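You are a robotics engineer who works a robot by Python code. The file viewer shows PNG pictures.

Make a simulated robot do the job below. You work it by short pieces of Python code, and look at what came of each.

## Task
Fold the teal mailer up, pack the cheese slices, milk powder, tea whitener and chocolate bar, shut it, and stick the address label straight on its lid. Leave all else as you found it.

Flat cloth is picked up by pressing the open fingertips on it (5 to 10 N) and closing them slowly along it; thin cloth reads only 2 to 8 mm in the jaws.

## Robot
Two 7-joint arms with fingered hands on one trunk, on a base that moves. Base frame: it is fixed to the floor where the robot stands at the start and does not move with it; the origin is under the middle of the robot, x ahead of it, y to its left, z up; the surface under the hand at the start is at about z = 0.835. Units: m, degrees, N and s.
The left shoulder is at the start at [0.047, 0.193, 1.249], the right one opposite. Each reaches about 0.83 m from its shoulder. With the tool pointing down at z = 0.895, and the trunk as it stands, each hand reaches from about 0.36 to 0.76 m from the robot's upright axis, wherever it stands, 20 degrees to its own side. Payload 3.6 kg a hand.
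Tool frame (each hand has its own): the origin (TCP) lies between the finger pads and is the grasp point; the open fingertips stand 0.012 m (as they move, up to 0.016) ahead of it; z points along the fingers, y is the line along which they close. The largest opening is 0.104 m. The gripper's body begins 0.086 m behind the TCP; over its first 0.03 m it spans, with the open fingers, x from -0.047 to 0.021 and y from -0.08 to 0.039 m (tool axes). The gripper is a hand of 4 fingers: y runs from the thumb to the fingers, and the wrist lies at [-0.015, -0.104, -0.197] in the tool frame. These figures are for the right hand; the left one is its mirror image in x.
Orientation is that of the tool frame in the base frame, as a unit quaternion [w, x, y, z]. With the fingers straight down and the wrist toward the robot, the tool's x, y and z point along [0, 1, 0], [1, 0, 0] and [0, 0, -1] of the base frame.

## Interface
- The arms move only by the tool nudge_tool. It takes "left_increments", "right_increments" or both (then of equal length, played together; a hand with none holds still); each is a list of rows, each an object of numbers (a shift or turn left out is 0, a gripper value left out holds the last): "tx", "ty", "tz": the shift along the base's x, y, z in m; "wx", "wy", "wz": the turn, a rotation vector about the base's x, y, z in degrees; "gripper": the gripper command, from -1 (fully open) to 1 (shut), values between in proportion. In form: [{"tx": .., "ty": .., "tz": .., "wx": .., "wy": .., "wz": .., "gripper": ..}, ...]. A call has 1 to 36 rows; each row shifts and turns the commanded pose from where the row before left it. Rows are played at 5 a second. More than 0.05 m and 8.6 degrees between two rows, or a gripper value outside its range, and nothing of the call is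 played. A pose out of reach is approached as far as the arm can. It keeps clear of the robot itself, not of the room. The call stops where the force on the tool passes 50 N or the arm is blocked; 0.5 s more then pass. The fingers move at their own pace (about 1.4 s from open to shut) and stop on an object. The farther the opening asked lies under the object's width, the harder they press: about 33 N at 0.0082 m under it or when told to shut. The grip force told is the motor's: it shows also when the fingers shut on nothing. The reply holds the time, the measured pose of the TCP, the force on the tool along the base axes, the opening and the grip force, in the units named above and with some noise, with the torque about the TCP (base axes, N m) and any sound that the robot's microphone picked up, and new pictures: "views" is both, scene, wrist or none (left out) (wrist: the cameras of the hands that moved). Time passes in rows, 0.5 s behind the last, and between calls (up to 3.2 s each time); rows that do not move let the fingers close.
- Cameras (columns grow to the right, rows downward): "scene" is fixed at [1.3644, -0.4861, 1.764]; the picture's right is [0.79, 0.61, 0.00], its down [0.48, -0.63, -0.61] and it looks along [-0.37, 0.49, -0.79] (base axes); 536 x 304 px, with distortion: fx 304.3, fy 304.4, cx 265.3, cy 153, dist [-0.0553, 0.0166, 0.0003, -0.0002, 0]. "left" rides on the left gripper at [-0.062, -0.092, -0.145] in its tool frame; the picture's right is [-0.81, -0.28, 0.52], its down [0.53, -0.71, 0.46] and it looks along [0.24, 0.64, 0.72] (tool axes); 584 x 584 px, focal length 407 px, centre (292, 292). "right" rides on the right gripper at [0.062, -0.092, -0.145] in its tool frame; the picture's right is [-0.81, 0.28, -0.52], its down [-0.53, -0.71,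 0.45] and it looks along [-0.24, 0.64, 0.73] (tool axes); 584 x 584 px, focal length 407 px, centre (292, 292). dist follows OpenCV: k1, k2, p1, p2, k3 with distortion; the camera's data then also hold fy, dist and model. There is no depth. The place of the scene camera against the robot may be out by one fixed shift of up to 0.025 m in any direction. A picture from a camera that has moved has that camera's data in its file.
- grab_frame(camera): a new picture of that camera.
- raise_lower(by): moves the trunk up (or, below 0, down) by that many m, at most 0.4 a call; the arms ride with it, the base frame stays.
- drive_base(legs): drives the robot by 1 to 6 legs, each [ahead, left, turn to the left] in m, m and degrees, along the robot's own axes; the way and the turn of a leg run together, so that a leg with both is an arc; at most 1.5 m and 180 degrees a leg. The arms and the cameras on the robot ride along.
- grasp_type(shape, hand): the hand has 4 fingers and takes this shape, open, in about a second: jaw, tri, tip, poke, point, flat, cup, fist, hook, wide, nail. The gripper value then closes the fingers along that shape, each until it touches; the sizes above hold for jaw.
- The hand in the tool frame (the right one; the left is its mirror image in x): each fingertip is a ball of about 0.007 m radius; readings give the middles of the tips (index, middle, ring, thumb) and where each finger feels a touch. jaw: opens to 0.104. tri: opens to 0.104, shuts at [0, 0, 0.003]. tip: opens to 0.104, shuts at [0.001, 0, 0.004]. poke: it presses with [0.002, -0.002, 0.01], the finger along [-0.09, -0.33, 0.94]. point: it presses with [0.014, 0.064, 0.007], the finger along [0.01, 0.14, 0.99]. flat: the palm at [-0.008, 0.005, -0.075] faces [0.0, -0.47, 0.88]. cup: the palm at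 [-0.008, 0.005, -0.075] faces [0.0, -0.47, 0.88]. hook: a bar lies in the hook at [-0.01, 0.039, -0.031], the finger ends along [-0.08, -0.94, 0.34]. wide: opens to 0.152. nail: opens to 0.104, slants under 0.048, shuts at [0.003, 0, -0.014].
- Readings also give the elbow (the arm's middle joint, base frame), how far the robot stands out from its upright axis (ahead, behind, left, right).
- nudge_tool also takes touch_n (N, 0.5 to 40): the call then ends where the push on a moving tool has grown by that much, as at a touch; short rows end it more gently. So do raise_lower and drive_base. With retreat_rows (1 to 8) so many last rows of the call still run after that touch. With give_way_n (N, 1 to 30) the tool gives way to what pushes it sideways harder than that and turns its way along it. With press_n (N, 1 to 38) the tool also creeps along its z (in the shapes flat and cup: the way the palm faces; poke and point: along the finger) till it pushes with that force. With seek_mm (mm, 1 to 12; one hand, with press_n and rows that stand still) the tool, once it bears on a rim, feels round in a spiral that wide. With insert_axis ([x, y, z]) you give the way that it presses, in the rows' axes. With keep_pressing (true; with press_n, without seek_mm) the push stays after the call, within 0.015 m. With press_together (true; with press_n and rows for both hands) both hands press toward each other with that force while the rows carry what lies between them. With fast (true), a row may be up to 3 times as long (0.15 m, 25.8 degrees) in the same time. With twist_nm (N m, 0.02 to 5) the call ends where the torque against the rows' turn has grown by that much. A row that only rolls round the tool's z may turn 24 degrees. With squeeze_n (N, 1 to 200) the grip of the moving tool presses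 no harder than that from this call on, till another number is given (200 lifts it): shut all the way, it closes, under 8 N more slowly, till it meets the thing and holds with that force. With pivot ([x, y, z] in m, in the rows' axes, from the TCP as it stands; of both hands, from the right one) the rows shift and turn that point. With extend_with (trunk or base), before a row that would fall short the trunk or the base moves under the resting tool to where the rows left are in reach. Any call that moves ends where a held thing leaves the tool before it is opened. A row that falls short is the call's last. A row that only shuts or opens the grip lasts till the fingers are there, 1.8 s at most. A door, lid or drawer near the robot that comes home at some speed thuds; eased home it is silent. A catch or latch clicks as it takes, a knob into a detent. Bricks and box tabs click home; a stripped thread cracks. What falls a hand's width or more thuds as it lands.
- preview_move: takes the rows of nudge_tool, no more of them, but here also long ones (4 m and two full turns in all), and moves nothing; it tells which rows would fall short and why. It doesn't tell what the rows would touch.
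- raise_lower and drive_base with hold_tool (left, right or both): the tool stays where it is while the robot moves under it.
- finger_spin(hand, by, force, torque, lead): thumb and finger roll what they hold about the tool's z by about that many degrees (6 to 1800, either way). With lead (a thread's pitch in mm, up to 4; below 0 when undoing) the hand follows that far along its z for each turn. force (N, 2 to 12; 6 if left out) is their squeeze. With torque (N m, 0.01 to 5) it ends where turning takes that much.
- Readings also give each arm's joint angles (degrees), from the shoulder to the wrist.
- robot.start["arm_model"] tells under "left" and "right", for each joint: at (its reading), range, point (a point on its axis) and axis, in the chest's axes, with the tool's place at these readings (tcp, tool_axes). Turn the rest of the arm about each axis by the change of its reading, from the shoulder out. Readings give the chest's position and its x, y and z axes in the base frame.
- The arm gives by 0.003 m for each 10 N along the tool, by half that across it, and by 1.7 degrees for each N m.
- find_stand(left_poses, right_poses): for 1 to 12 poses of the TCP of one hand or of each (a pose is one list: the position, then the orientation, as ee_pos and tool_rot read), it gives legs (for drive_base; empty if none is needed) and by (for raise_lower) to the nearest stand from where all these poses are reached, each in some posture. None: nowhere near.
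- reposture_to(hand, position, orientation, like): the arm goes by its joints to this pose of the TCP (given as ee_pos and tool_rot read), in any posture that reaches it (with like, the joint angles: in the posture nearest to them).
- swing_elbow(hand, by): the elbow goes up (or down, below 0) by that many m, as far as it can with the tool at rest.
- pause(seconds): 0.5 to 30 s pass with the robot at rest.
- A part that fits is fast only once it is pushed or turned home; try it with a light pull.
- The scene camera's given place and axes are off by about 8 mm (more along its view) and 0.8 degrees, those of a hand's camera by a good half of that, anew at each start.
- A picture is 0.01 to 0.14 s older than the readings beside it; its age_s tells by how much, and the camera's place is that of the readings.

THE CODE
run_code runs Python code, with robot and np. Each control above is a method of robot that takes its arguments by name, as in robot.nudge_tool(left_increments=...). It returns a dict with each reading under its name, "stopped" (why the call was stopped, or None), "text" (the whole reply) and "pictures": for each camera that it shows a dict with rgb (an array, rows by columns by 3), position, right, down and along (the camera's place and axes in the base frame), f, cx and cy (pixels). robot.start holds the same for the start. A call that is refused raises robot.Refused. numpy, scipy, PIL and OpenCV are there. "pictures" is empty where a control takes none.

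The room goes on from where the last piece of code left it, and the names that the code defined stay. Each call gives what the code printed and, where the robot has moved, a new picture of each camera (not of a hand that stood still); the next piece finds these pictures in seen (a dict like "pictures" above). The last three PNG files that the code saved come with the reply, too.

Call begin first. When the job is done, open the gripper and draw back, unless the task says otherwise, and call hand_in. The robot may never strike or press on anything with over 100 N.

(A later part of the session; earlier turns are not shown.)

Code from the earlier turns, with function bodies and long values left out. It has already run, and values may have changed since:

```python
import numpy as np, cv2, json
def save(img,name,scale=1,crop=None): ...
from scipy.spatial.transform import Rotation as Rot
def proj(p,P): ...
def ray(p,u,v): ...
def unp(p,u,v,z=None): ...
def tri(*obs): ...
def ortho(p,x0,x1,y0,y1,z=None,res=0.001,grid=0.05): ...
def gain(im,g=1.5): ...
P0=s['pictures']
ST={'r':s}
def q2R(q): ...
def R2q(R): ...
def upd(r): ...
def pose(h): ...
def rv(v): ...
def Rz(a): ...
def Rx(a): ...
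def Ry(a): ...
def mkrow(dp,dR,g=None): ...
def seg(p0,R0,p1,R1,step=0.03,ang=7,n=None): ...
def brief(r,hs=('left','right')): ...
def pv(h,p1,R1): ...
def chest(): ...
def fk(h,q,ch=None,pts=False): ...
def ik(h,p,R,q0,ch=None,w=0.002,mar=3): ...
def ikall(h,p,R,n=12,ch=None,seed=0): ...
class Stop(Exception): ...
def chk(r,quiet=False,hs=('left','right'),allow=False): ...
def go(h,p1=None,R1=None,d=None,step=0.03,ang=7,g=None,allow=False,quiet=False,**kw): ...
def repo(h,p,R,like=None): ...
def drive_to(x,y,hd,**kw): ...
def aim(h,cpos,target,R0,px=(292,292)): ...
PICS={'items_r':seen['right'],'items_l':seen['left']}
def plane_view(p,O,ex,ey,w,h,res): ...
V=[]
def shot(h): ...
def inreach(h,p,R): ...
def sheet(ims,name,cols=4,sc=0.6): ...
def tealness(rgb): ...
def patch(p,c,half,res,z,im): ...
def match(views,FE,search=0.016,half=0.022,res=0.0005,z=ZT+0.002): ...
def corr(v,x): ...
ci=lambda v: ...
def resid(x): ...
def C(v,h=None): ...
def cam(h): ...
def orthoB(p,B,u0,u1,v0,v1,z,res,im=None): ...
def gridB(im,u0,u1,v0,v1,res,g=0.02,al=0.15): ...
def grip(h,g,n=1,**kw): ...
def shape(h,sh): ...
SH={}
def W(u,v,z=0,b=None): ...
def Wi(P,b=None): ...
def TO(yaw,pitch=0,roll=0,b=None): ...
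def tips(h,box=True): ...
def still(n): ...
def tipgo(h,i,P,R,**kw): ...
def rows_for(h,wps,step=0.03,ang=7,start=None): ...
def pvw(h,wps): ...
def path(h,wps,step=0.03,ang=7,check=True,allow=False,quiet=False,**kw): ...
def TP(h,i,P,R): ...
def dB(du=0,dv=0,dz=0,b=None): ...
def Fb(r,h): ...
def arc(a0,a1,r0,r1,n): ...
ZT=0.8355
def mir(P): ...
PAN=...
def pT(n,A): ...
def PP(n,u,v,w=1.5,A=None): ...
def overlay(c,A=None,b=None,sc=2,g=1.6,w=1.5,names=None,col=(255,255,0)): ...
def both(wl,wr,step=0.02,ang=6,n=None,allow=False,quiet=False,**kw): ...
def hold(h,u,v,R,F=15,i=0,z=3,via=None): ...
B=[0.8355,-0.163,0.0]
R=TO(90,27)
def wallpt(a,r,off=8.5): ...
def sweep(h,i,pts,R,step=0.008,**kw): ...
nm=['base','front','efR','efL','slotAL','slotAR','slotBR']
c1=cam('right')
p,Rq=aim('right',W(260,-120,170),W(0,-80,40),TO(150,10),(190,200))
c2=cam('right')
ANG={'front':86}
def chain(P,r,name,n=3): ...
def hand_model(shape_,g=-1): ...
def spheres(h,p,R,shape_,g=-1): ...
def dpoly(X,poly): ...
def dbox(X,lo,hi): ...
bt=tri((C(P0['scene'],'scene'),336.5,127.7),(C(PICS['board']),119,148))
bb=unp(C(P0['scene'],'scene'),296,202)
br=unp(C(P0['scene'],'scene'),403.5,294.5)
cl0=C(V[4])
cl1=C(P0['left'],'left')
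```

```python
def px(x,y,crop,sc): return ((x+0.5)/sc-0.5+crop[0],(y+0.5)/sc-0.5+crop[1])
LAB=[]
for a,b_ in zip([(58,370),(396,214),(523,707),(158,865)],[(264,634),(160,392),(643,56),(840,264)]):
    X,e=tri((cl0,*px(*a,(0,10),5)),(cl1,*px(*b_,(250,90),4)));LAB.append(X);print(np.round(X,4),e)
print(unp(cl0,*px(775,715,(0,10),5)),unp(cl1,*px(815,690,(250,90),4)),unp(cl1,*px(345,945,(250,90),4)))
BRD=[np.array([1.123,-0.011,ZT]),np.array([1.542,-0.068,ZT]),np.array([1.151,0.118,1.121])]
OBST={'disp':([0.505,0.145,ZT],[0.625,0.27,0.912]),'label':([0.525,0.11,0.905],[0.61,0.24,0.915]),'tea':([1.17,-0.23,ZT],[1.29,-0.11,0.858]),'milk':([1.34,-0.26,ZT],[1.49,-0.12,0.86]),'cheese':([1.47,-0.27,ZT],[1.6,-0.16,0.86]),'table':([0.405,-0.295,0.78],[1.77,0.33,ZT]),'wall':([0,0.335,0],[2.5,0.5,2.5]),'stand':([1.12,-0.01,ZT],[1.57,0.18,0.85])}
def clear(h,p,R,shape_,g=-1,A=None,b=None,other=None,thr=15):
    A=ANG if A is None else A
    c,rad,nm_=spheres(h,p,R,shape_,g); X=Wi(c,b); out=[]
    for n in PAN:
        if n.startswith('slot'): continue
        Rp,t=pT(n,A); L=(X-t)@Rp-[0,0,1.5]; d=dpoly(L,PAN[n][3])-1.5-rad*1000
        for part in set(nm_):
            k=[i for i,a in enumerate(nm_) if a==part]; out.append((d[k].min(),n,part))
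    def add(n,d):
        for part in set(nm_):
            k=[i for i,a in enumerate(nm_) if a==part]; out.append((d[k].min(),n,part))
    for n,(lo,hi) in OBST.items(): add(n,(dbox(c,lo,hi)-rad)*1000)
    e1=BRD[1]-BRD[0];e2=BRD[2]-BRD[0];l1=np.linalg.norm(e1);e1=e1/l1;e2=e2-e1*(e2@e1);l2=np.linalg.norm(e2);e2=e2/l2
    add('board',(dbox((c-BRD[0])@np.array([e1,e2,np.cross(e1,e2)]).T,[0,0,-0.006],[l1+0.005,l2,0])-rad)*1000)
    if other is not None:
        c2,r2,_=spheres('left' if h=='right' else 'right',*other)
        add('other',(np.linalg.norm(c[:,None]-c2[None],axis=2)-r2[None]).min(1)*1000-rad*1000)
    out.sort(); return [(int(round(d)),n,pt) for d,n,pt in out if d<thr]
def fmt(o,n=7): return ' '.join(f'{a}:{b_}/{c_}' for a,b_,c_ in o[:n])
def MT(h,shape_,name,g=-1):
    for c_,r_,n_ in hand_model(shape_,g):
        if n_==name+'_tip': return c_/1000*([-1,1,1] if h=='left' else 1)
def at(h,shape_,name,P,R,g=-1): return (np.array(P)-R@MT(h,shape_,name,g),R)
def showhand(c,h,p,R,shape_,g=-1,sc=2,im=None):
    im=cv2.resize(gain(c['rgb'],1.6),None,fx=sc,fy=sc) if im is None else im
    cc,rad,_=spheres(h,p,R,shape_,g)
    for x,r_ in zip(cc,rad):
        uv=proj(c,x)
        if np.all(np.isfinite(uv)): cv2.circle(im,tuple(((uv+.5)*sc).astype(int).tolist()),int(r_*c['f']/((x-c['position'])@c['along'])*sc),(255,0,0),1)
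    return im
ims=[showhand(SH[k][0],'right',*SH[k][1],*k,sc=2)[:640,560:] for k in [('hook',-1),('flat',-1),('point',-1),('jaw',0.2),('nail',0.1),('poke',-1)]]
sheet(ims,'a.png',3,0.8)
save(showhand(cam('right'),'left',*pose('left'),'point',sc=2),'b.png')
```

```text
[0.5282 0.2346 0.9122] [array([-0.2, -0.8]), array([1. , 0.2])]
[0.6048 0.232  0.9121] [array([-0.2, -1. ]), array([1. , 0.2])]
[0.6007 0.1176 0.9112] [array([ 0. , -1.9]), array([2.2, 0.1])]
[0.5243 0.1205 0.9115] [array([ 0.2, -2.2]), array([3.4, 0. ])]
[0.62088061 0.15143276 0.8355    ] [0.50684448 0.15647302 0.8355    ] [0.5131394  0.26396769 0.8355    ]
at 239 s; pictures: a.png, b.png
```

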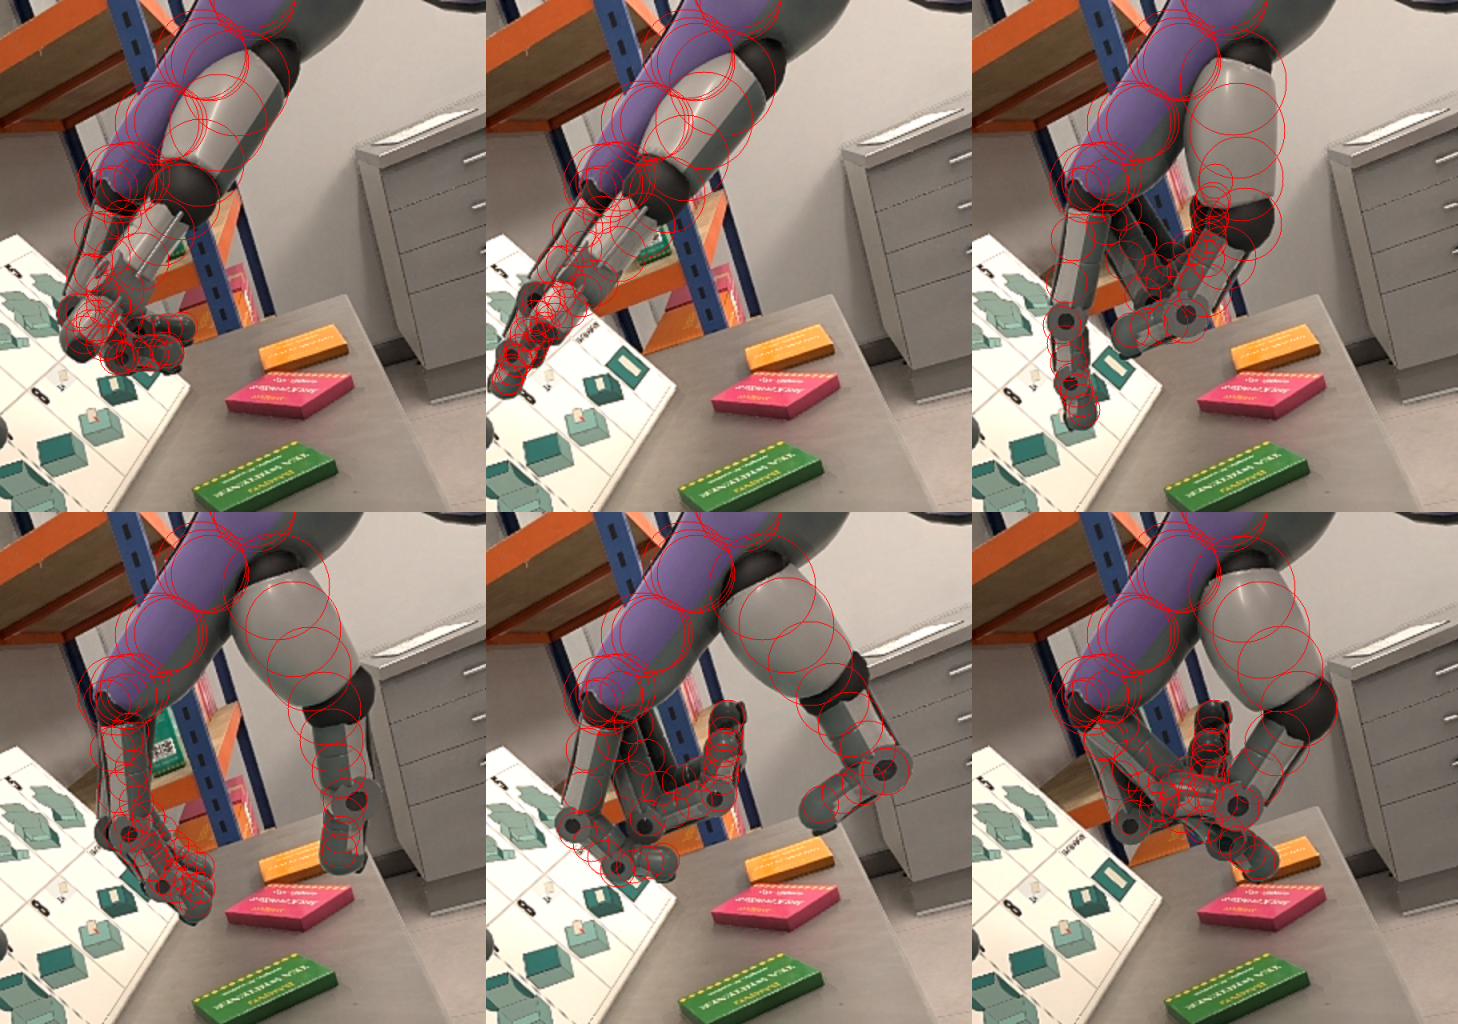

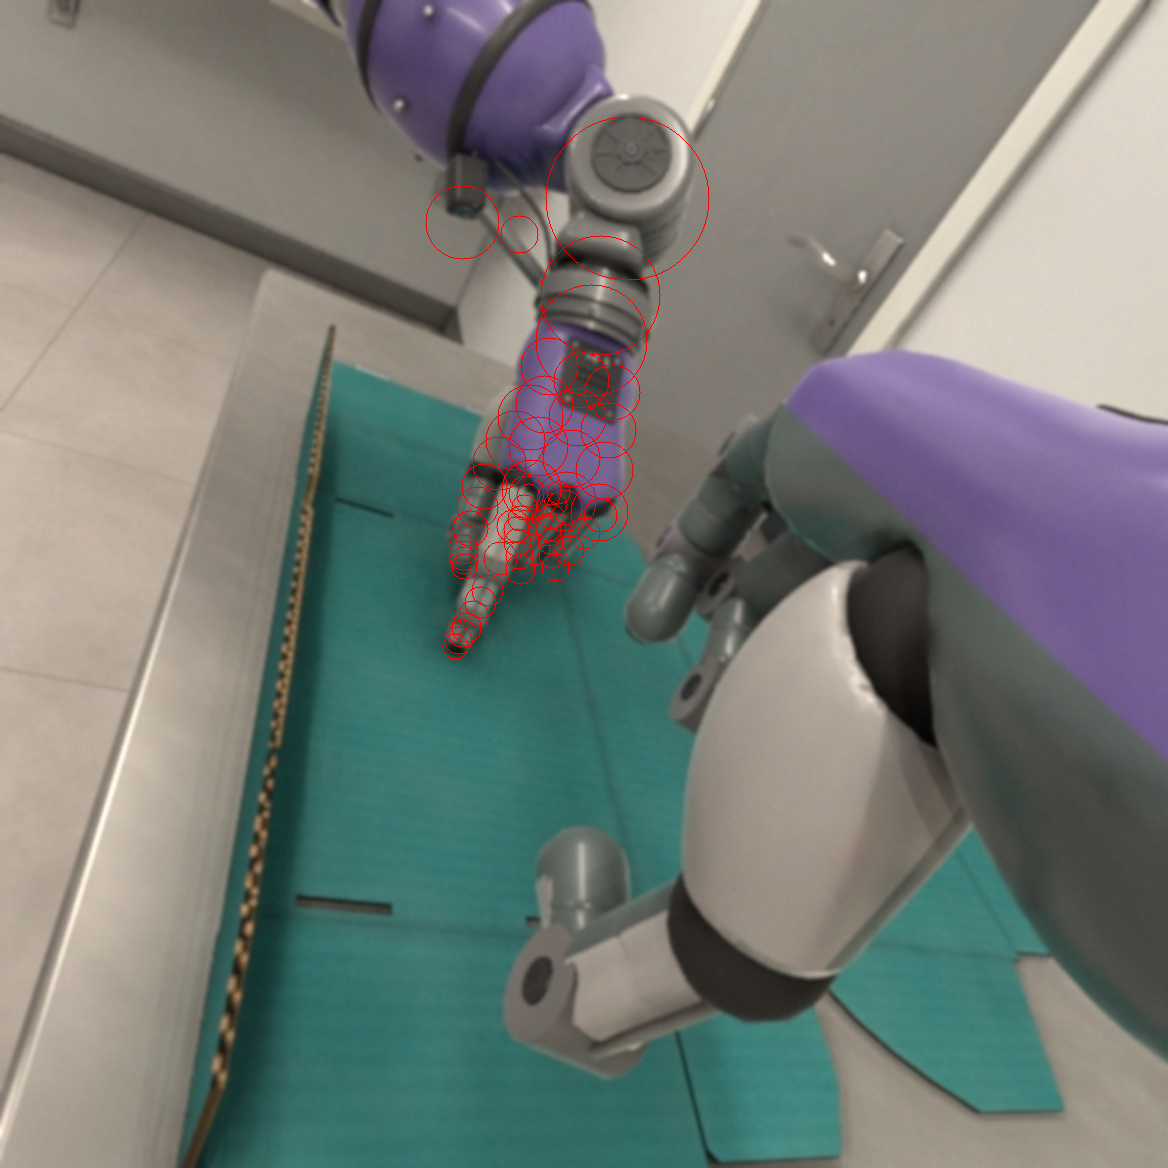

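```python
_hm=hand_model
def hand_model(shape_,g=-1):
    S=[a for a in _hm(shape_,g) if a[2] not in('cam',)]
    return S+[(np.array([65,-103,-163.]),20,'cam'),(np.array([40,-85,-150.]),8,'cam'),(np.array([-15,-108,-212.]),40,'wrist')]
OBST['label']=([0.522,0.115,0.908],[0.607,0.236,0.915])
def chest_at(x,y,hd=90,dz=0):
    cp,cR=chest(); bx,by,bh=ST['r']['robot x, y, heading']; Rr=Rz(hd-bh)
    return Rr@(cp-[bx,by,0])+[x,y,dz],Rr@cR
def ikpath(h,poses,q0=None,ch=None):
    q=np.array(q0 if q0 is not None else ST['r'][h+'_joint angles']); out=[]
    for p,R in poses:
        q,ep,er=ik(h,p,R,q,ch); out.append((np.round(q).astype(int).tolist(),round(ep,1),round(er,1),np.round(fk(h,q,ch,True)[2][3],2).tolist()))
    return out
Bn=[0.80,-0.205,0.0]; Bsave=B; B=Bn
ch=chest_at(0.83,-0.60)
Rh=TO(0,-40)
Lp=at('left','flat','middle',W(-45,-15,9),TO(0,8))
poses=[]
for a in (5,20,40,60,80,100,124):
    A={'front':86,'back':a,'lid':18 if a>10 else 8,'wR':20 if a>10 else 8}
    P=PP('wR',168,258,-7,A); roll=-min(a,90)*0.35
    pr=at('right','hook','middle',W(*P),TO(0,-40,-roll)); poses.append(pr)
    print(a,np.round(P),fmt(clear('right',*pr,'hook',A=A,other=(*Lp,'flat'))))
    print('    L',fmt(clear('left',*Lp,'flat',A=A)[3:]))
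for o_ in ikpath('right',poses,[60,40,-40,80,30,-60,120],ch): print(o_)
print(ikpath('left',[Lp],None,ch))
Pp=(W(95,-84,66),TO(90,0)); print(ikpath('left',[Pp,(Pp[0]+[0,0,0.1],Pp[1])],[60,50,-40,120,30,-90,40],ch))
B=Bsave
```

```text
5 [169. 256.  28.] -7:wR/ring -6:wR/ring_tip -4:wR/index_tip 0:wR/middle_tip 0:wR/index 4:wR/middle 11:table/middle
    L 3:base/ring_tip 4:base/index_tip 5:table/middle 6:base/ring 6:table/ring_tip 6:base/index 7:table/index_tip
20 [168. 227.  95.] -7:wR/ring -2:wR/ring_tip 0:wR/middle_tip 4:wR/index_tip 5:wR/middle 8:wR/index
    L 3:base/ring_tip 4:base/index_tip 5:table/middle 6:base/ring 6:table/ring_tip 6:base/index 7:table/index_tip
40 [168. 187. 139.] -9:wR/ring 0:wR/ring_tip 0:wR/middle_tip 4:wR/middle 8:wR/index_tip 12:wR/index
    L 3:base/ring_tip 4:base/index_tip 5:table/middle 6:base/ring 6:table/ring_tip 6:base/index 7:table/index_tip
60 [168. 133. 167.] -8:wR/ring 0:wR/middle_tip 1:wR/ring_tip 4:wR/middle 12:wR/index_tip
    L 3:base/ring_tip 4:base/index_tip 5:table/middle 6:base/ring 6:table/ring_tip 6:base/index 7:table/index_tip
80 [168.  74. 175.] -8:wR/ring 0:wR/middle_tip 1:wR/ring_tip 3:wR/middle
    L 3:base/ring_tip 4:base/index_tip 5:table/middle 6:base/ring 6:table/ring_tip 6:base/index 7:table/index_tip
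100 [168.  15. 161.] -7:wR/ring 0:wR/ring_tip 0:wR/middle_tip 2:wR/middle
    L 3:base/ring_tip 4:base/index_tip 5:table/middle 6:base/ring 6:table/ring_tip 6:base/index 7:table/index_tip
124 [168. -44. 121.] -7:wR/ring -4:wR/ring_tip 0:wR/middle_tip 1:wR/middle
    L 2:base/middle 2:table/middle_tip 3:base/ring_tip 4:base/index_tip 5:table/middle 6:base/ring 6:table/ring_tip
([92, 0, -48, 11, 48, -77, 98], np.float64(8.1), np.float64(1.1), [1.0, -0.25, 1.17])
([82, 16, -46, 58, 48, -94, 116], np.float64(0.0), np.float64(0.0), [1.09, -0.28, 1.12])
([76, 25, -44, 85, 47, -100, 128], np.float64(0.0), np.float64(0.0), [1.14, -0.3, 1.1])
([69, 32, -41, 108, 46, -104, 137], np.float64(0.0), np.float64(0.0), [1.17, -0.33, 1.09])
([62, 38, -40, 128, 42, -106, 146], np.float64(0.0), np.float64(0.0), [1.2, -0.37, 1.07])
([55, 44, -43, 141, 37, -105, 153], np.float64(6.0), np.float64(0.6), [1.22, -0.4, 1.06])
([53, 48, -55, 141, 31, -97, 159], np.float64(42.6), np.float64(3.3), [1.24, -0.42, 1.07])
[([54, 59, -64, 97, 107, -50, -78], np.float64(0.0), np.float64(0.0), [0.38, -0.44, 1.1])]
[([74, 11, -95, 125, 17, -112, 102], np.float64(0.0), np.float64(0.0), [0.61, -0.3, 1.06]), ([101, 6, -95, 132, 48, -112, 120], np.float64(0.0), np.float64(0.0), [0.63, -0.25, 1.2])]
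at 239 s; pictures: none, as the robot has not moved
```

```python
def hookpose(a,roll,u=158,v=222,pitch=-40):
    A={'front':86,'back':a,'lid':min(12,a),'wR':min(18,a)}
    return at('right','hook','middle',W(*PP('wR',u,v,-7,A)),TO(0,pitch,roll)),A
for by in (-0.56,-0.58):
    ch=chest_at(0.83,by); print('base',by)
    for o_ in ikpath('right',[hookpose(a,rl)[0] for a,rl in ((5,10),(20,10),(40,5),(60,0),(80,-8),(100,-16),(124,-25))],[60,40,-40,80,30,-60,120],ch): print(o_)
    for yaw,pit,rol in ((90,10,0),(90,15,-15),(90,15,15),(90,20,0),(-90,0,0)):
        Pp=(W(90,-85,66),TO(yaw,pit,rol)); print(yaw,pit,rol,ikpath('left',[Pp,(Pp[0]+[0,0,0.09],Pp[1])],[60,50,-40,120,30,-90,40] if yaw>0 else [70,30,-60,90,90,-70,-140],ch))
```

```text
base -0.56
([73, 18, -44, 57, 42, -83, 112], np.float64(0.0), np.float64(0.0), [1.1, -0.26, 1.08])
([73, 22, -42, 69, 44, -92, 117], np.float64(0.0), np.float64(0.0), [1.12, -0.26, 1.09])
([75, 23, -41, 75, 48, -103, 120], np.float64(0.0), np.float64(0.0), [1.13, -0.26, 1.1])
([75, 26, -40, 83, 54, -112, 126], np.float64(0.0), np.float64(0.0), [1.14, -0.27, 1.1])
([81, 33, -52, 88, 72, -112, 135], np.float64(0.0), np.float64(0.0), [1.17, -0.27, 1.13])
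([82, 38, -59, 92, 83, -112, 141], np.float64(0.0), np.float64(0.0), [1.19, -0.28, 1.14])
([78, 40, -62, 95, 89, -112, 144], np.float64(0.0), np.float64(0.0), [1.2, -0.29, 1.13])
90 10 0 [([45, 4, -81, 121, -23, -111, 71], np.float64(0.0), np.float64(0.0), [0.64, -0.38, 0.97]), ([28, -13, -64, 128, -44, -112, 36], np.float64(0.0), np.float64(0.0), [0.73, -0.46, 0.95])]
90 15 -15 [([35, 11, -77, 126, -32, -94, 78], np.float64(0.0), np.float64(0.0), [0.6, -0.43, 0.95]), ([40, 3, -73, 136, -29, -111, 67], np.float64(0.0), np.float64(0.0), [0.65, -0.4, 0.96])]
90 15 15 [([36, -4, -79, 112, -43, -112, 52], np.float64(0.0), np.float64(0.0), [0.69, -0.43, 0.95]), ([27, -16, -69, 120, -58, -112, 27], np.float64(0.0), np.float64(0.0), [0.75, -0.47, 0.96])]
90 20 0 [([42, 5, -86, 120, -36, -108, 73], np.float64(0.0), np.float64(0.0), [0.64, -0.4, 0.96]), ([34, -5, -75, 129, -46, -112, 48], np.float64(0.0), np.float64(0.0), [0.69, -0.43, 0.95])]
-90 0 0 [([80, -1, -80, 78, 95, -101, -100], np.float64(0.0), np.float64(0.0), [0.67, -0.24, 1.1]), ([88, -1, -74, 84, 104, -107, -91], np.float64(0.0), np.float64(0.0), [0.67, -0.22, 1.14])]
base -0.58
([77, 14, -43, 46, 41, -80, 108], np.float64(0.0), np.float64(0.0), [1.08, -0.27, 1.1])
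([76, 19, -41, 61, 43, -90, 113], np.float64(0.0), np.float64(0.0), [1.1, -0.27, 1.1])
([77, 20, -40, 68, 46, -101, 116], np.float64(0.0), np.float64(0.0), [1.11, -0.27, 1.11])
([76, 23, -38, 76, 51, -112, 121], np.float64(0.0), np.float64(0.0), [1.12, -0.28, 1.1])
([82, 31, -51, 82, 70, -112, 131], np.float64(0.0), np.float64(0.0), [1.16, -0.28, 1.13])
([84, 35, -59, 86, 82, -112, 138], np.float64(0.0), np.float64(0.0), [1.18, -0.29, 1.14])
([81, 38, -63, 89, 88, -112, 141], np.float64(0.0), np.float64(0.0), [1.19, -0.3, 1.13])
90 10 0 [([46, 4, -78, 119, -21, -109, 71], np.float64(0.0), np.float64(0.0), [0.64, -0.39, 0.97]), ([31, -12, -62, 126, -40, -112, 38], np.float64(0.0), np.float64(0.0), [0.73, -0.46, 0.96])]
90 15 -15 [([36, 11, -75, 125, -29, -93, 77], np.float64(0.0), np.float64(0.0), [0.6, -0.44, 0.95]), ([42, 3, -70, 134, -25, -109, 67], np.float64(0.0), np.float64(0.0), [0.64, -0.41, 0.96])]
90 15 15 [([40, -4, -78, 110, -38, -112, 54], np.float64(0.0), np.float64(0.0), [0.68, -0.42, 0.96]), ([31, -16, -67, 118, -54, -112, 28], np.float64(0.0), np.float64(0.0), [0.75, -0.47, 0.96])]
90 20 0 [([44, 5, -84, 118, -34, -106, 72], np.float64(0.0), np.float64(0.0), [0.64, -0.41, 0.96]), ([39, -4, -73, 127, -41, -112, 50], np.float64(0.0), np.float64(0.0), [0.69, -0.43, 0.96])]
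-90 0 0 [([81, -2, -79, 72, 95, -103, -104], np.float64(0.0), np.float64(0.0), [0.68, -0.26, 1.1]), ([88, -2, -73, 79, 103, -109, -95], np.float64(0.0), np.float64(0.0), [0.67, -0.24, 1.14])]
at 239 s; pictures: none, as the robot has not moved
```

```python
go('left',d=[0,0,0.16],quiet=True)
go('right',d=[0.06,-0.05,0.04],quiet=True)
shape('left','jaw');grip('left',0.0);shape('right','hook');grip('right',-1)
drive_to(0.83,-0.575,90)
pl=(W(90,-86,130),TO(-90)); 
ph=at('right','hook','middle',W(215,150,150),TO(0,-40,10))
print(Wi(pose('left')[0]),Wi(pose('right')[0]))
print(pvw('right',[(W(230,-20,200),TO(135,-10)),(W(220,60,190),TO(70,-30,5)),ph]))
print(pvw('left',[(W(0,-20,170),TO(-45)),pl]))
print(fmt(clear('right',*ph,'hook',thr=60)))
```

```text
base [0.8287, -0.5773, 90.1] [0.577, 0.26, 0.431, 0.56]
[-87.9  97.2 160.7] [230.   -3.9 192.7]
every row is in reach
every row is in reach
51:board/thumb_tip 55:board/thumb 59:board/index
at 248 s; pictures: scene, right, left
```

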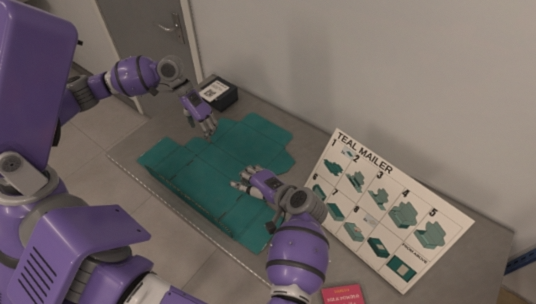

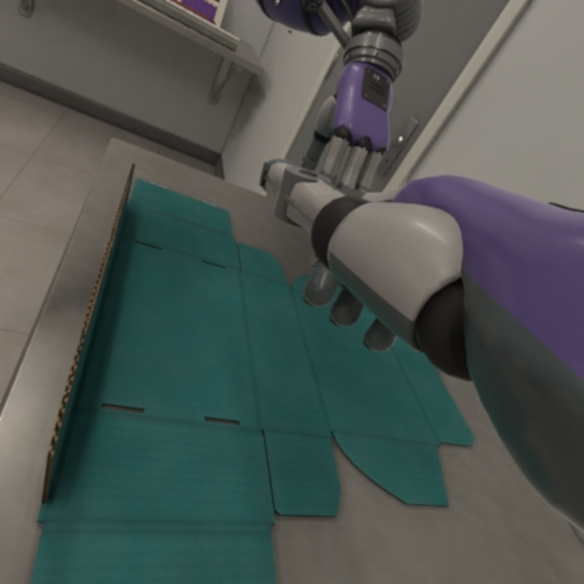

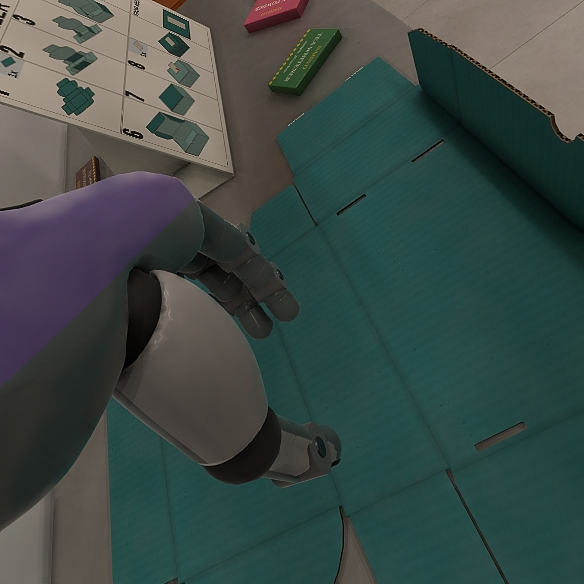

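```python
from scipy.spatial.transform import Slerp
GR={'left':0.0,'right':-1}
def hs(h): return (*pose(h),ST['r'][h+'_shape'],GR[h])
_grip=grip
def grip(h,g,n=1,**kw):
    GR[h]=g; return _grip(h,g,n,**kw)
def oth(h): return 'left' if h=='right' else 'right'
def samples(h,wps,ds=0.015,da=8):
    p0,R0=pose(h); out=[]
    for p1,R1 in wps:
        p1=np.array(p1,float); w=Rot.from_matrix(R1@R0.T).as_rotvec()
        n=int(max(1,np.ceil(np.linalg.norm(p1-p0)/ds),np.ceil(np.degrees(np.linalg.norm(w))/da)))
        out+=[(p0+(p1-p0)*k/n,Rot.from_rotvec(w*k/n).as_matrix()@R0) for k in range(1,n+1)]; p0,R0=p1,R1
    return out
def sweepclear(h,wps,thr=15,A=None,ignore=()):
    best={}
    for p,R in samples(h,wps):
        for d,n,pt in clear(h,p,R,ST['r'][h+'_shape'],GR[h],A=A,other=hs(oth(h)),thr=thr):
            if n in ignore: continue
            if d<best.get(n,(1e9,))[0]: best[n]=(d,n,pt)
    return sorted(best.values())
def mv(h,wps,minc=4,ignore=(),**kw):
    o_=sweepclear(h,wps,25,ignore=ignore); print(h,'clear:',fmt(o_))
    if o_ and o_[0][0]<minc: raise Stop('too close')
    kw.setdefault('quiet',True)
    return path(h,wps,**kw)
mv('right',[(W(230,-20,200),TO(135,-10)),(W(220,40,190),TO(70,-30,5)),ph],minc=25,quiet=False)
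mv('left',[(W(0,-20,170),TO(-45)),pl],minc=15,quiet=False)
print(ST['r']['left_elbow'],ST['r']['right_elbow'])
sheet([overlay(cam('left'),sc=1.5),overlay(cam('right'),sc=1.5)],'a.png',2,1)
```

```text
right clear: 
R p [ 1.0157 -0.0032  1.0041] F [0.6, -0.1, 1.0] T [-0.01, 0.03, -0.02] w 0.04 gf 0.0 J [81.1, 39.8, -50.4, 87.2, 62.7, -97.7, 125.1]
  > right joints allow a turn about the tool's z of: [80.0, -90.0]
  > stops so far: 1
left clear: 
L p [ 0.9251 -0.2492  0.9669] F [-1.1, 0.6, 0.8] T [0.01, -0.02, 0.02] w 0.0519 gf 0.1 J [90.4, 0.1, -80.9, 80.0, 106.4, -101.5, -96.8]
  > left joints allow a turn about the tool's z of: [90.0, -170.0]
  > stops so far: 1
[0.6679, -0.2324, 1.151] [1.2061, -0.2991, 1.1406]
at 257 s; pictures: scene, right, left, a.png
```

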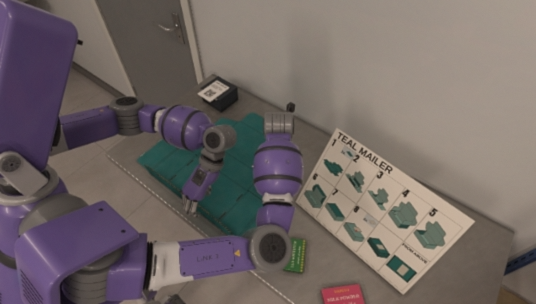

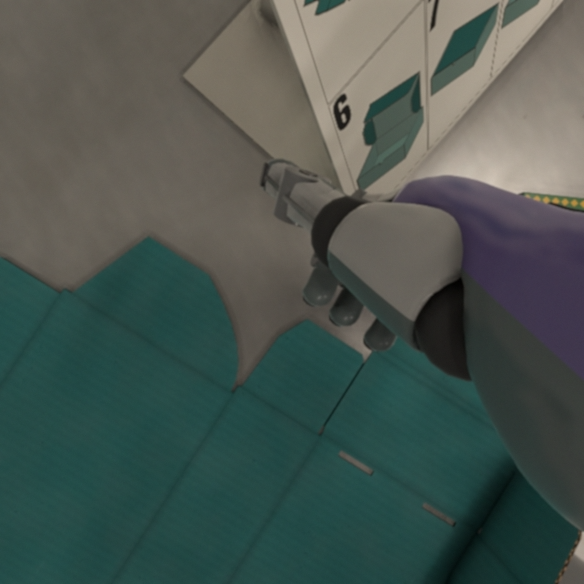

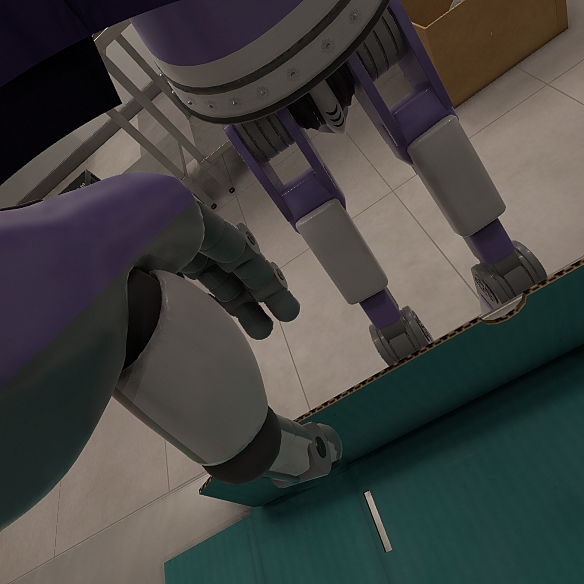

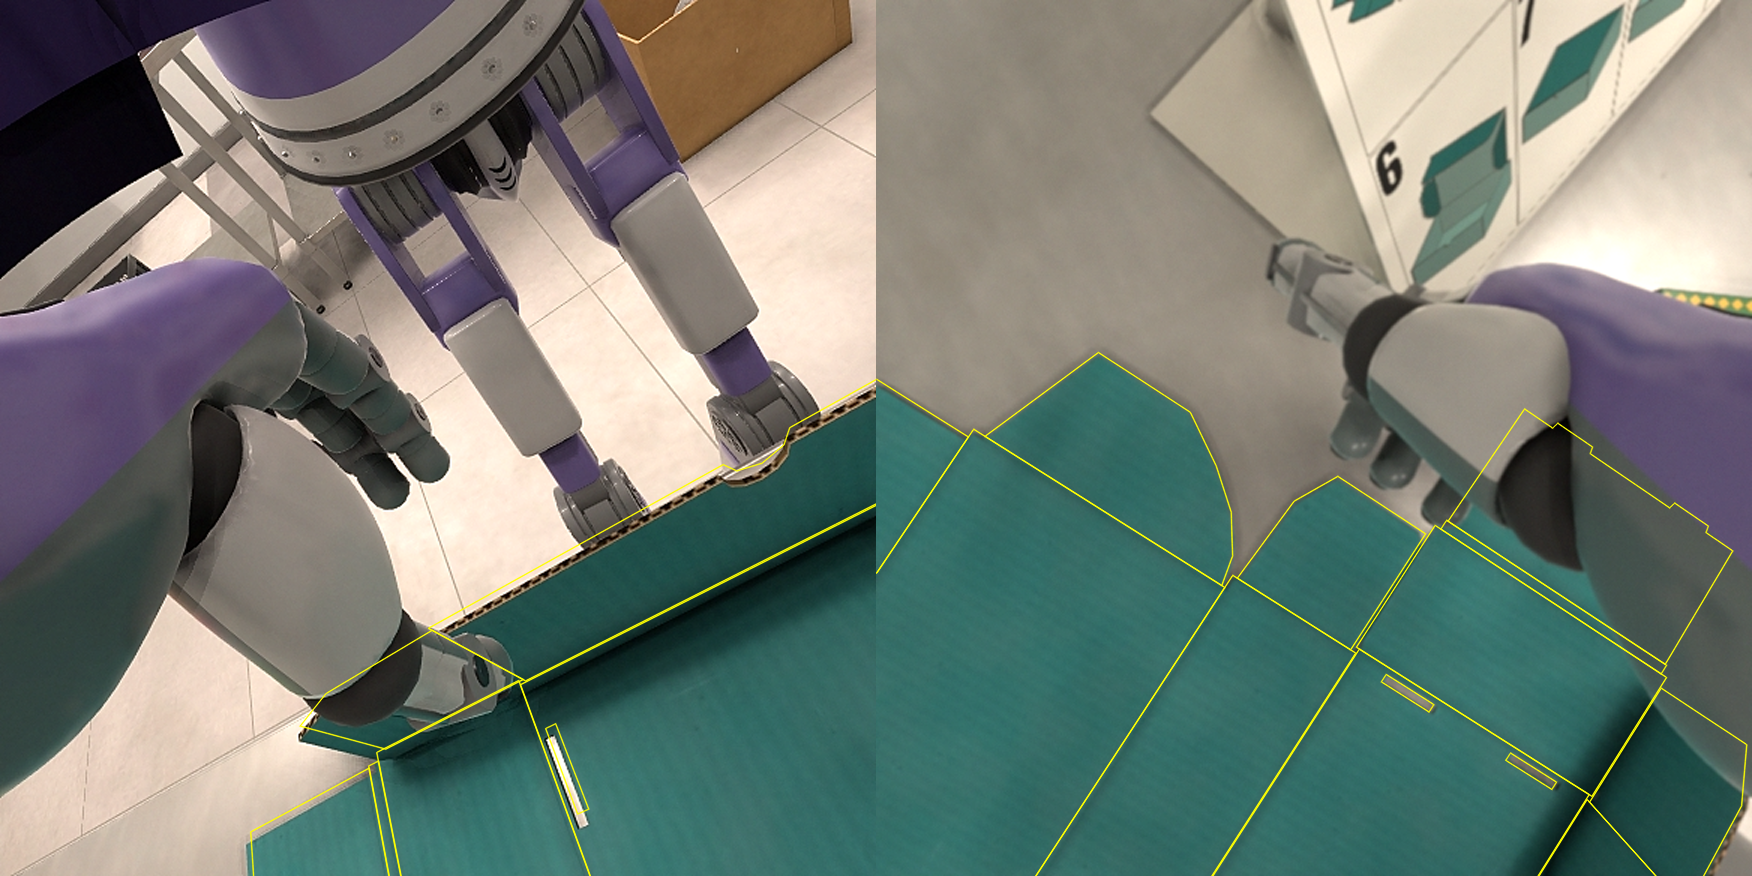

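```python
mv('left',[(W(85,-84,100),TO(-90)),(W(85,-84,63),TO(-90))],step=0.012)
r=grip('left',1,squeeze_n=12); brief(r,('left',))
def rot_about(p,R,O,ax,deg):
    Q=rv(np.array(ax)/np.linalg.norm(ax)*deg); return O+Q@(p-O),Q@R
PG=pose('left'); O=W(-189,292,0); axv=W(-108,396,0)-O
print(Wi(rot_about(*PG,O,axv,-12)[0]),Wi(rot_about(*PG,O,axv,12)[0]))
sgn=-1 if rot_about(*PG,O,axv,-12)[0][2]>PG[0][2] else 1
r=path('left',[rot_about(*PG,O,axv,sgn*a) for a in (4,8,12)],step=0.008)
cr=cam('right');cs=cam('scene')
save(gain(cs['rgb'],1.4),'a.png',3)
```

```text
left clear: 21:front/index_tip 24:efR/ring_tip
L p [ 0.9214 -0.2467  0.8979] F [-0.5, -1.2, 0.6] T [0.01, -0.01, -0.08] w 0.0 gf 12.1 J [85.6, 0.2, -85.8, 75.6, 100.8, -97.1, -103.7]
  > left_mean force: [0.15, -0.1, 0.18]
  > left_touch: [[-0.005, -0.0012, 0.0038], [0.0109, -0.0009, 0.0037], [0.0283, -0.0002, -0.0006], [0.0, -0.0045, 0.0029]]
  > right_mean force: [0.08, -0.1, -0.01]
  > left joints allow a turn about the tool's z of: [90.0, -180.0]
  > stops so far: 1
[ 67.94539524 -69.71612514 154.12582092] [ 88.41641297 -85.65989856 -32.05300035]
L p [ 0.9023 -0.2335  0.9879] F [0.1, -0.5, -0.4] T [-0.01, -0.02, -0.05] w 0.0 gf 12.7 J [92.1, 7.5, -79.0, 80.3, 116.1, -100.6, -107.0]
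  > left_touch: [[-0.0048, -0.0006, 0.0038], [0.0103, -0.0024, 0.0038], [0.0283, -0.0025, 0.0002], [-0.0001, -0.0041, 0.0027]]
  > left joints allow a turn about the tool's z of: [80.0, -250.0]
  > stops so far: 1
at 264 s; pictures: scene, left, a.png
```

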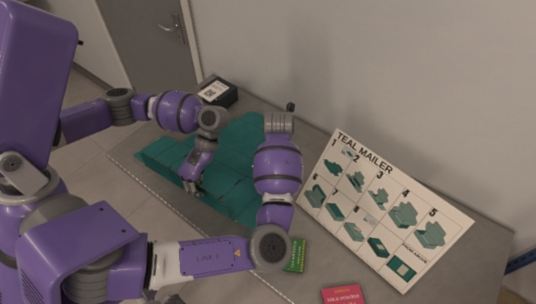

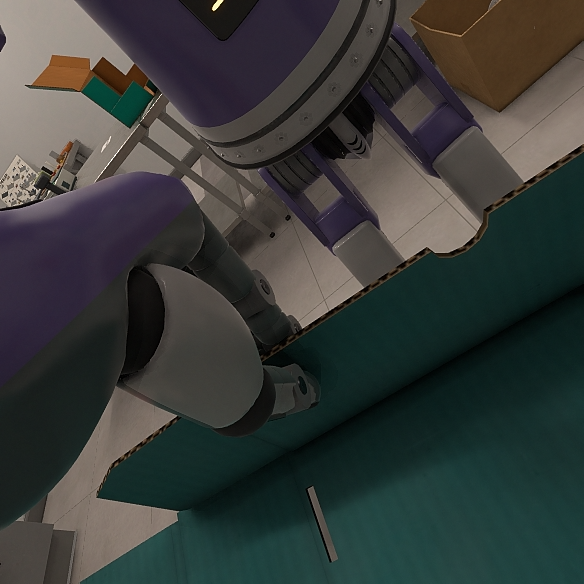

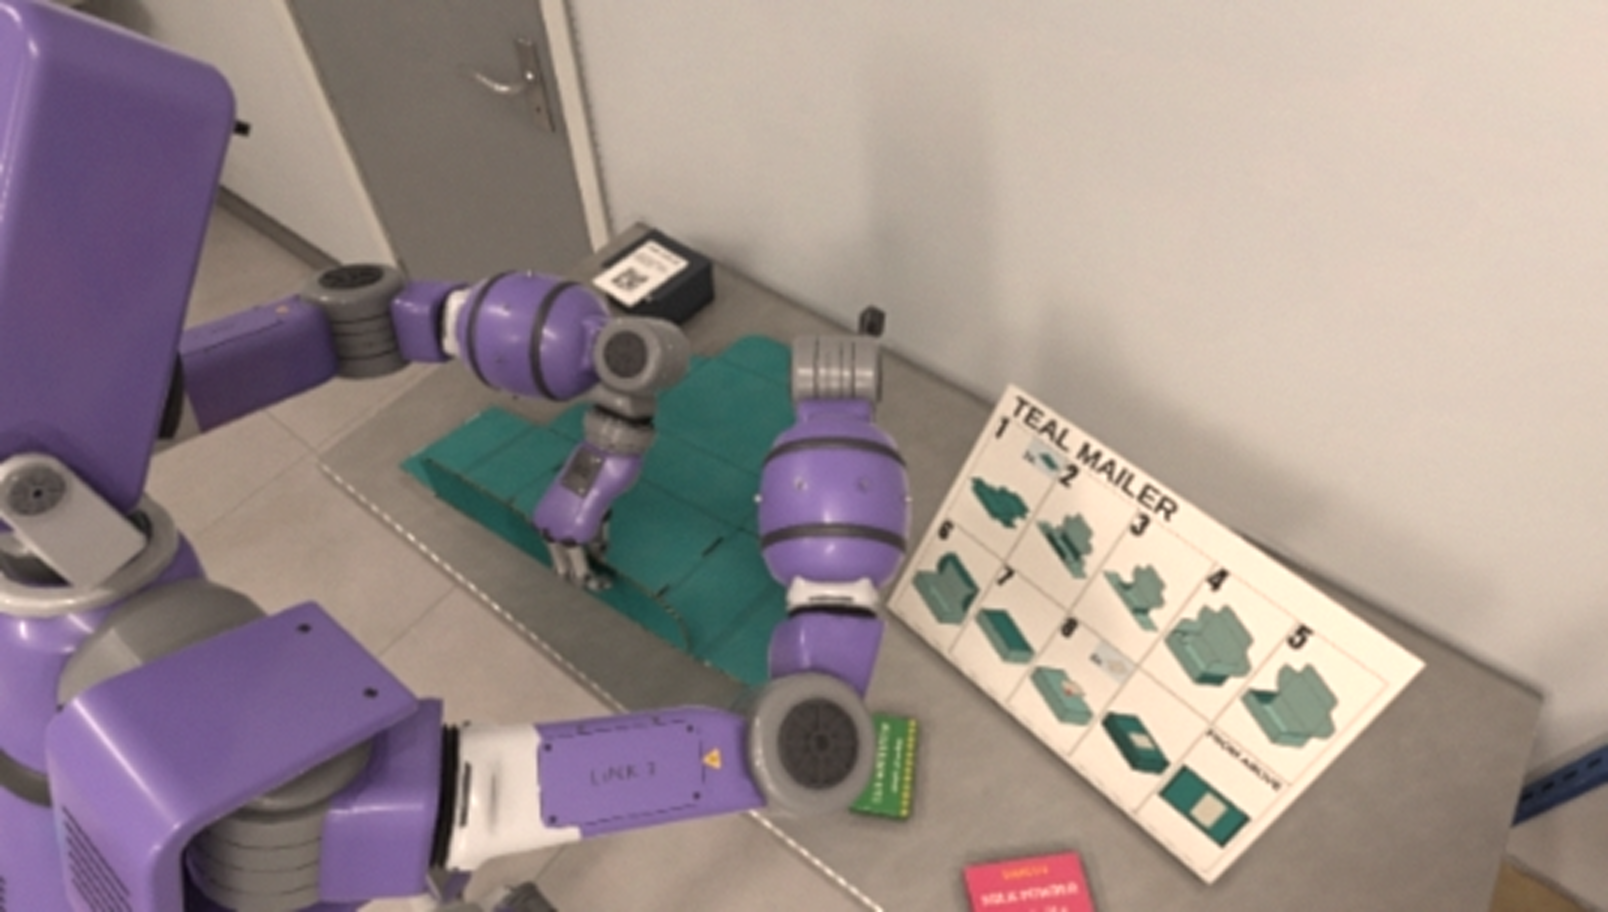

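```python
ca=cam('right')
go('right',d=[0.0,0.07,-0.01],quiet=True); chk(robot.pause(seconds=0.5),True)
cb=cam('right')
def tick(im,sc,crop=(0,0),step=50):
    im=im.copy()
    for x in range(int(np.ceil(crop[0]/step)*step),int(crop[0]+im.shape[1]/sc),step):
        X=int((x-crop[0]+.5)*sc); cv2.line(im,(X,0),(X,8),(255,255,0),1);cv2.putText(im,str(x),(X-10,20),0,0.4,(255,255,0),1)
    return im
sheet([gain(ca['rgb'],1.6),gain(cb['rgb'],1.6)],'a.png',2,1.5)
```

```text
at 266 s; pictures: scene, right, a.png
```

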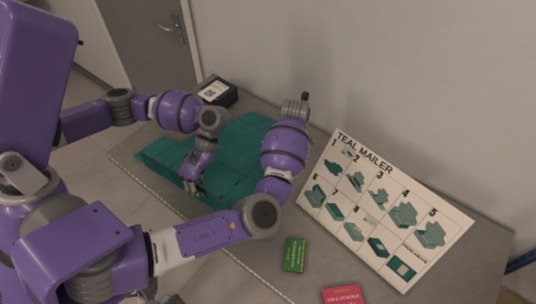

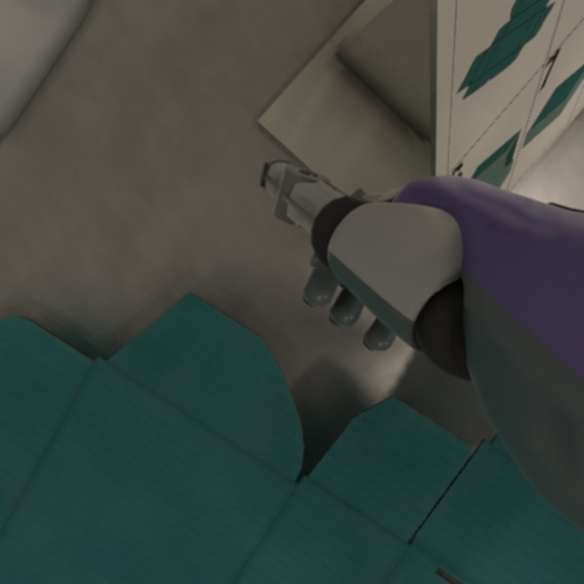

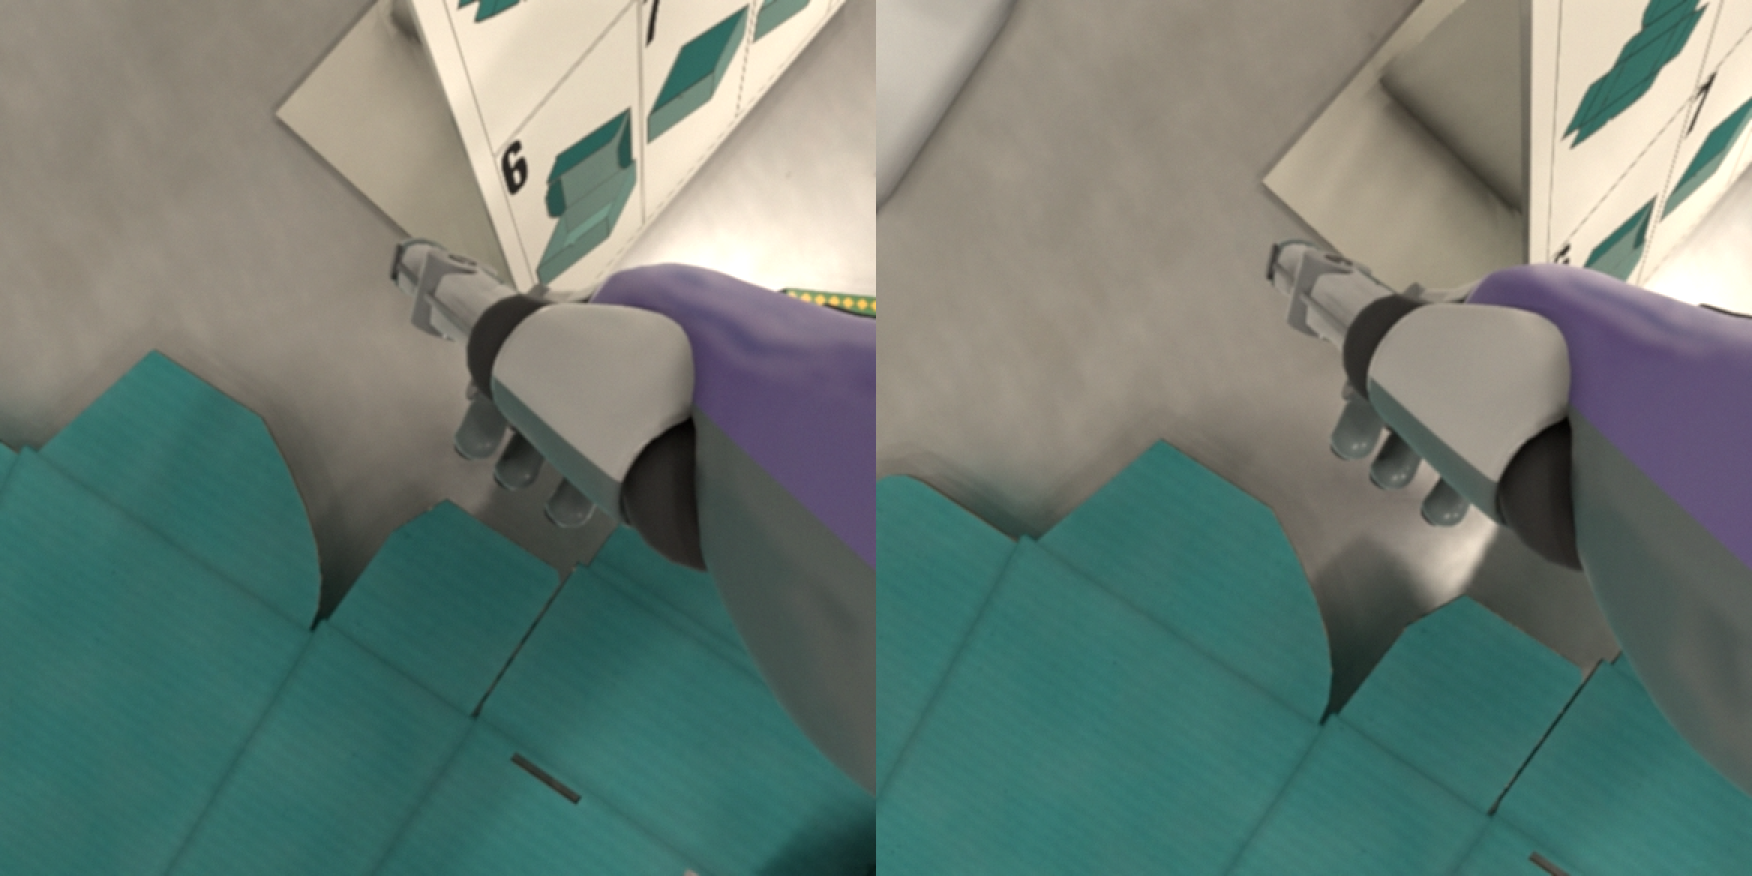

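```python
for a,b_ in [((155,349),(1161,438)),((262,417),(1271,509)),((314,630),(1323,724)),((447,500),(1466,595)),((476,716),(1492,813)),((21,448),(1022,537))]:
    X,e=tri((ca,*px(*a,(0,0),1.5)),(cb,*px(b_[0]-876,b_[1],(0,0),1.5))); print(np.round(Wi(X)),e)
```

```text
[176. 300.  60.] [array([-0.3,  0.4]), array([ 0.3, -0.4])]
[177. 243.  66.] [array([-0.5,  0.7]), array([ 0.5, -0.7])]
[109. 171.  65.] [array([-0.2,  0.3]), array([ 0.2, -0.4])]
[192. 155.  81.] [array([-0.1,  0.2]), array([ 0.1, -0.2])]
[119.  91.  76.] [array([-0.1,  0.2]), array([ 0.1, -0.2])]
[105. 328.  51.] [array([-0.1,  0.1]), array([ 0.1, -0.2])]
at 266 s; pictures: none, as the robot has not moved
```

```python
Rh=TO(0,-40,6)
wp=[at('right','hook','middle',W(200,234,110),Rh),at('right','hook','middle',W(200,234,41),Rh)]
mv('right',wp,ignore=('wR','lid','ebR'),step=0.012,minc=8,touch_n=3)
print(tips('right'))
r=mv('right',[at('right','hook','middle',W(153,234,41),Rh)],ignore=('wR','lid','ebR'),step=0.008,minc=8,touch_n=3,quiet=False)
print(tips('right'))
save(gain(cam('right')['rgb'],1.6),'a.png',1.5)
```

```text
right clear: 24:table/middle
[[198.8 250.8  50.4]
 [200.5 233.6  42.4]
 [198.2 214.9  47.1]
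 [228.8 289.7  62.5]]
right clear: 23:table/middle
R p [0.9545 0.081  0.8951] F [-0.4, -0.5, 0.1] T [0.0, 0.03, 0.02] w 0.04 gf 0.0 J [87.3, 13.2, -57.4, 37.4, 56.6, -80.9, 108.5]
  > left_touch: [[-0.0059, -0.0007, 0.0024], [0.011, -0.0025, 0.0038], [0.0278, -0.0024, -0.0001], [0.0005, -0.0053, 0.0034]]
  > right joints allow a turn about the tool's z of: [0.0, -80.0]
  > stops so far: 1
[[153.3 252.9  52.2]
 [154.8 235.7  44.2]
 [152.3 217.1  48.9]
 [183.8 291.5  64.3]]
at 273 s; pictures: scene, right, a.png
```

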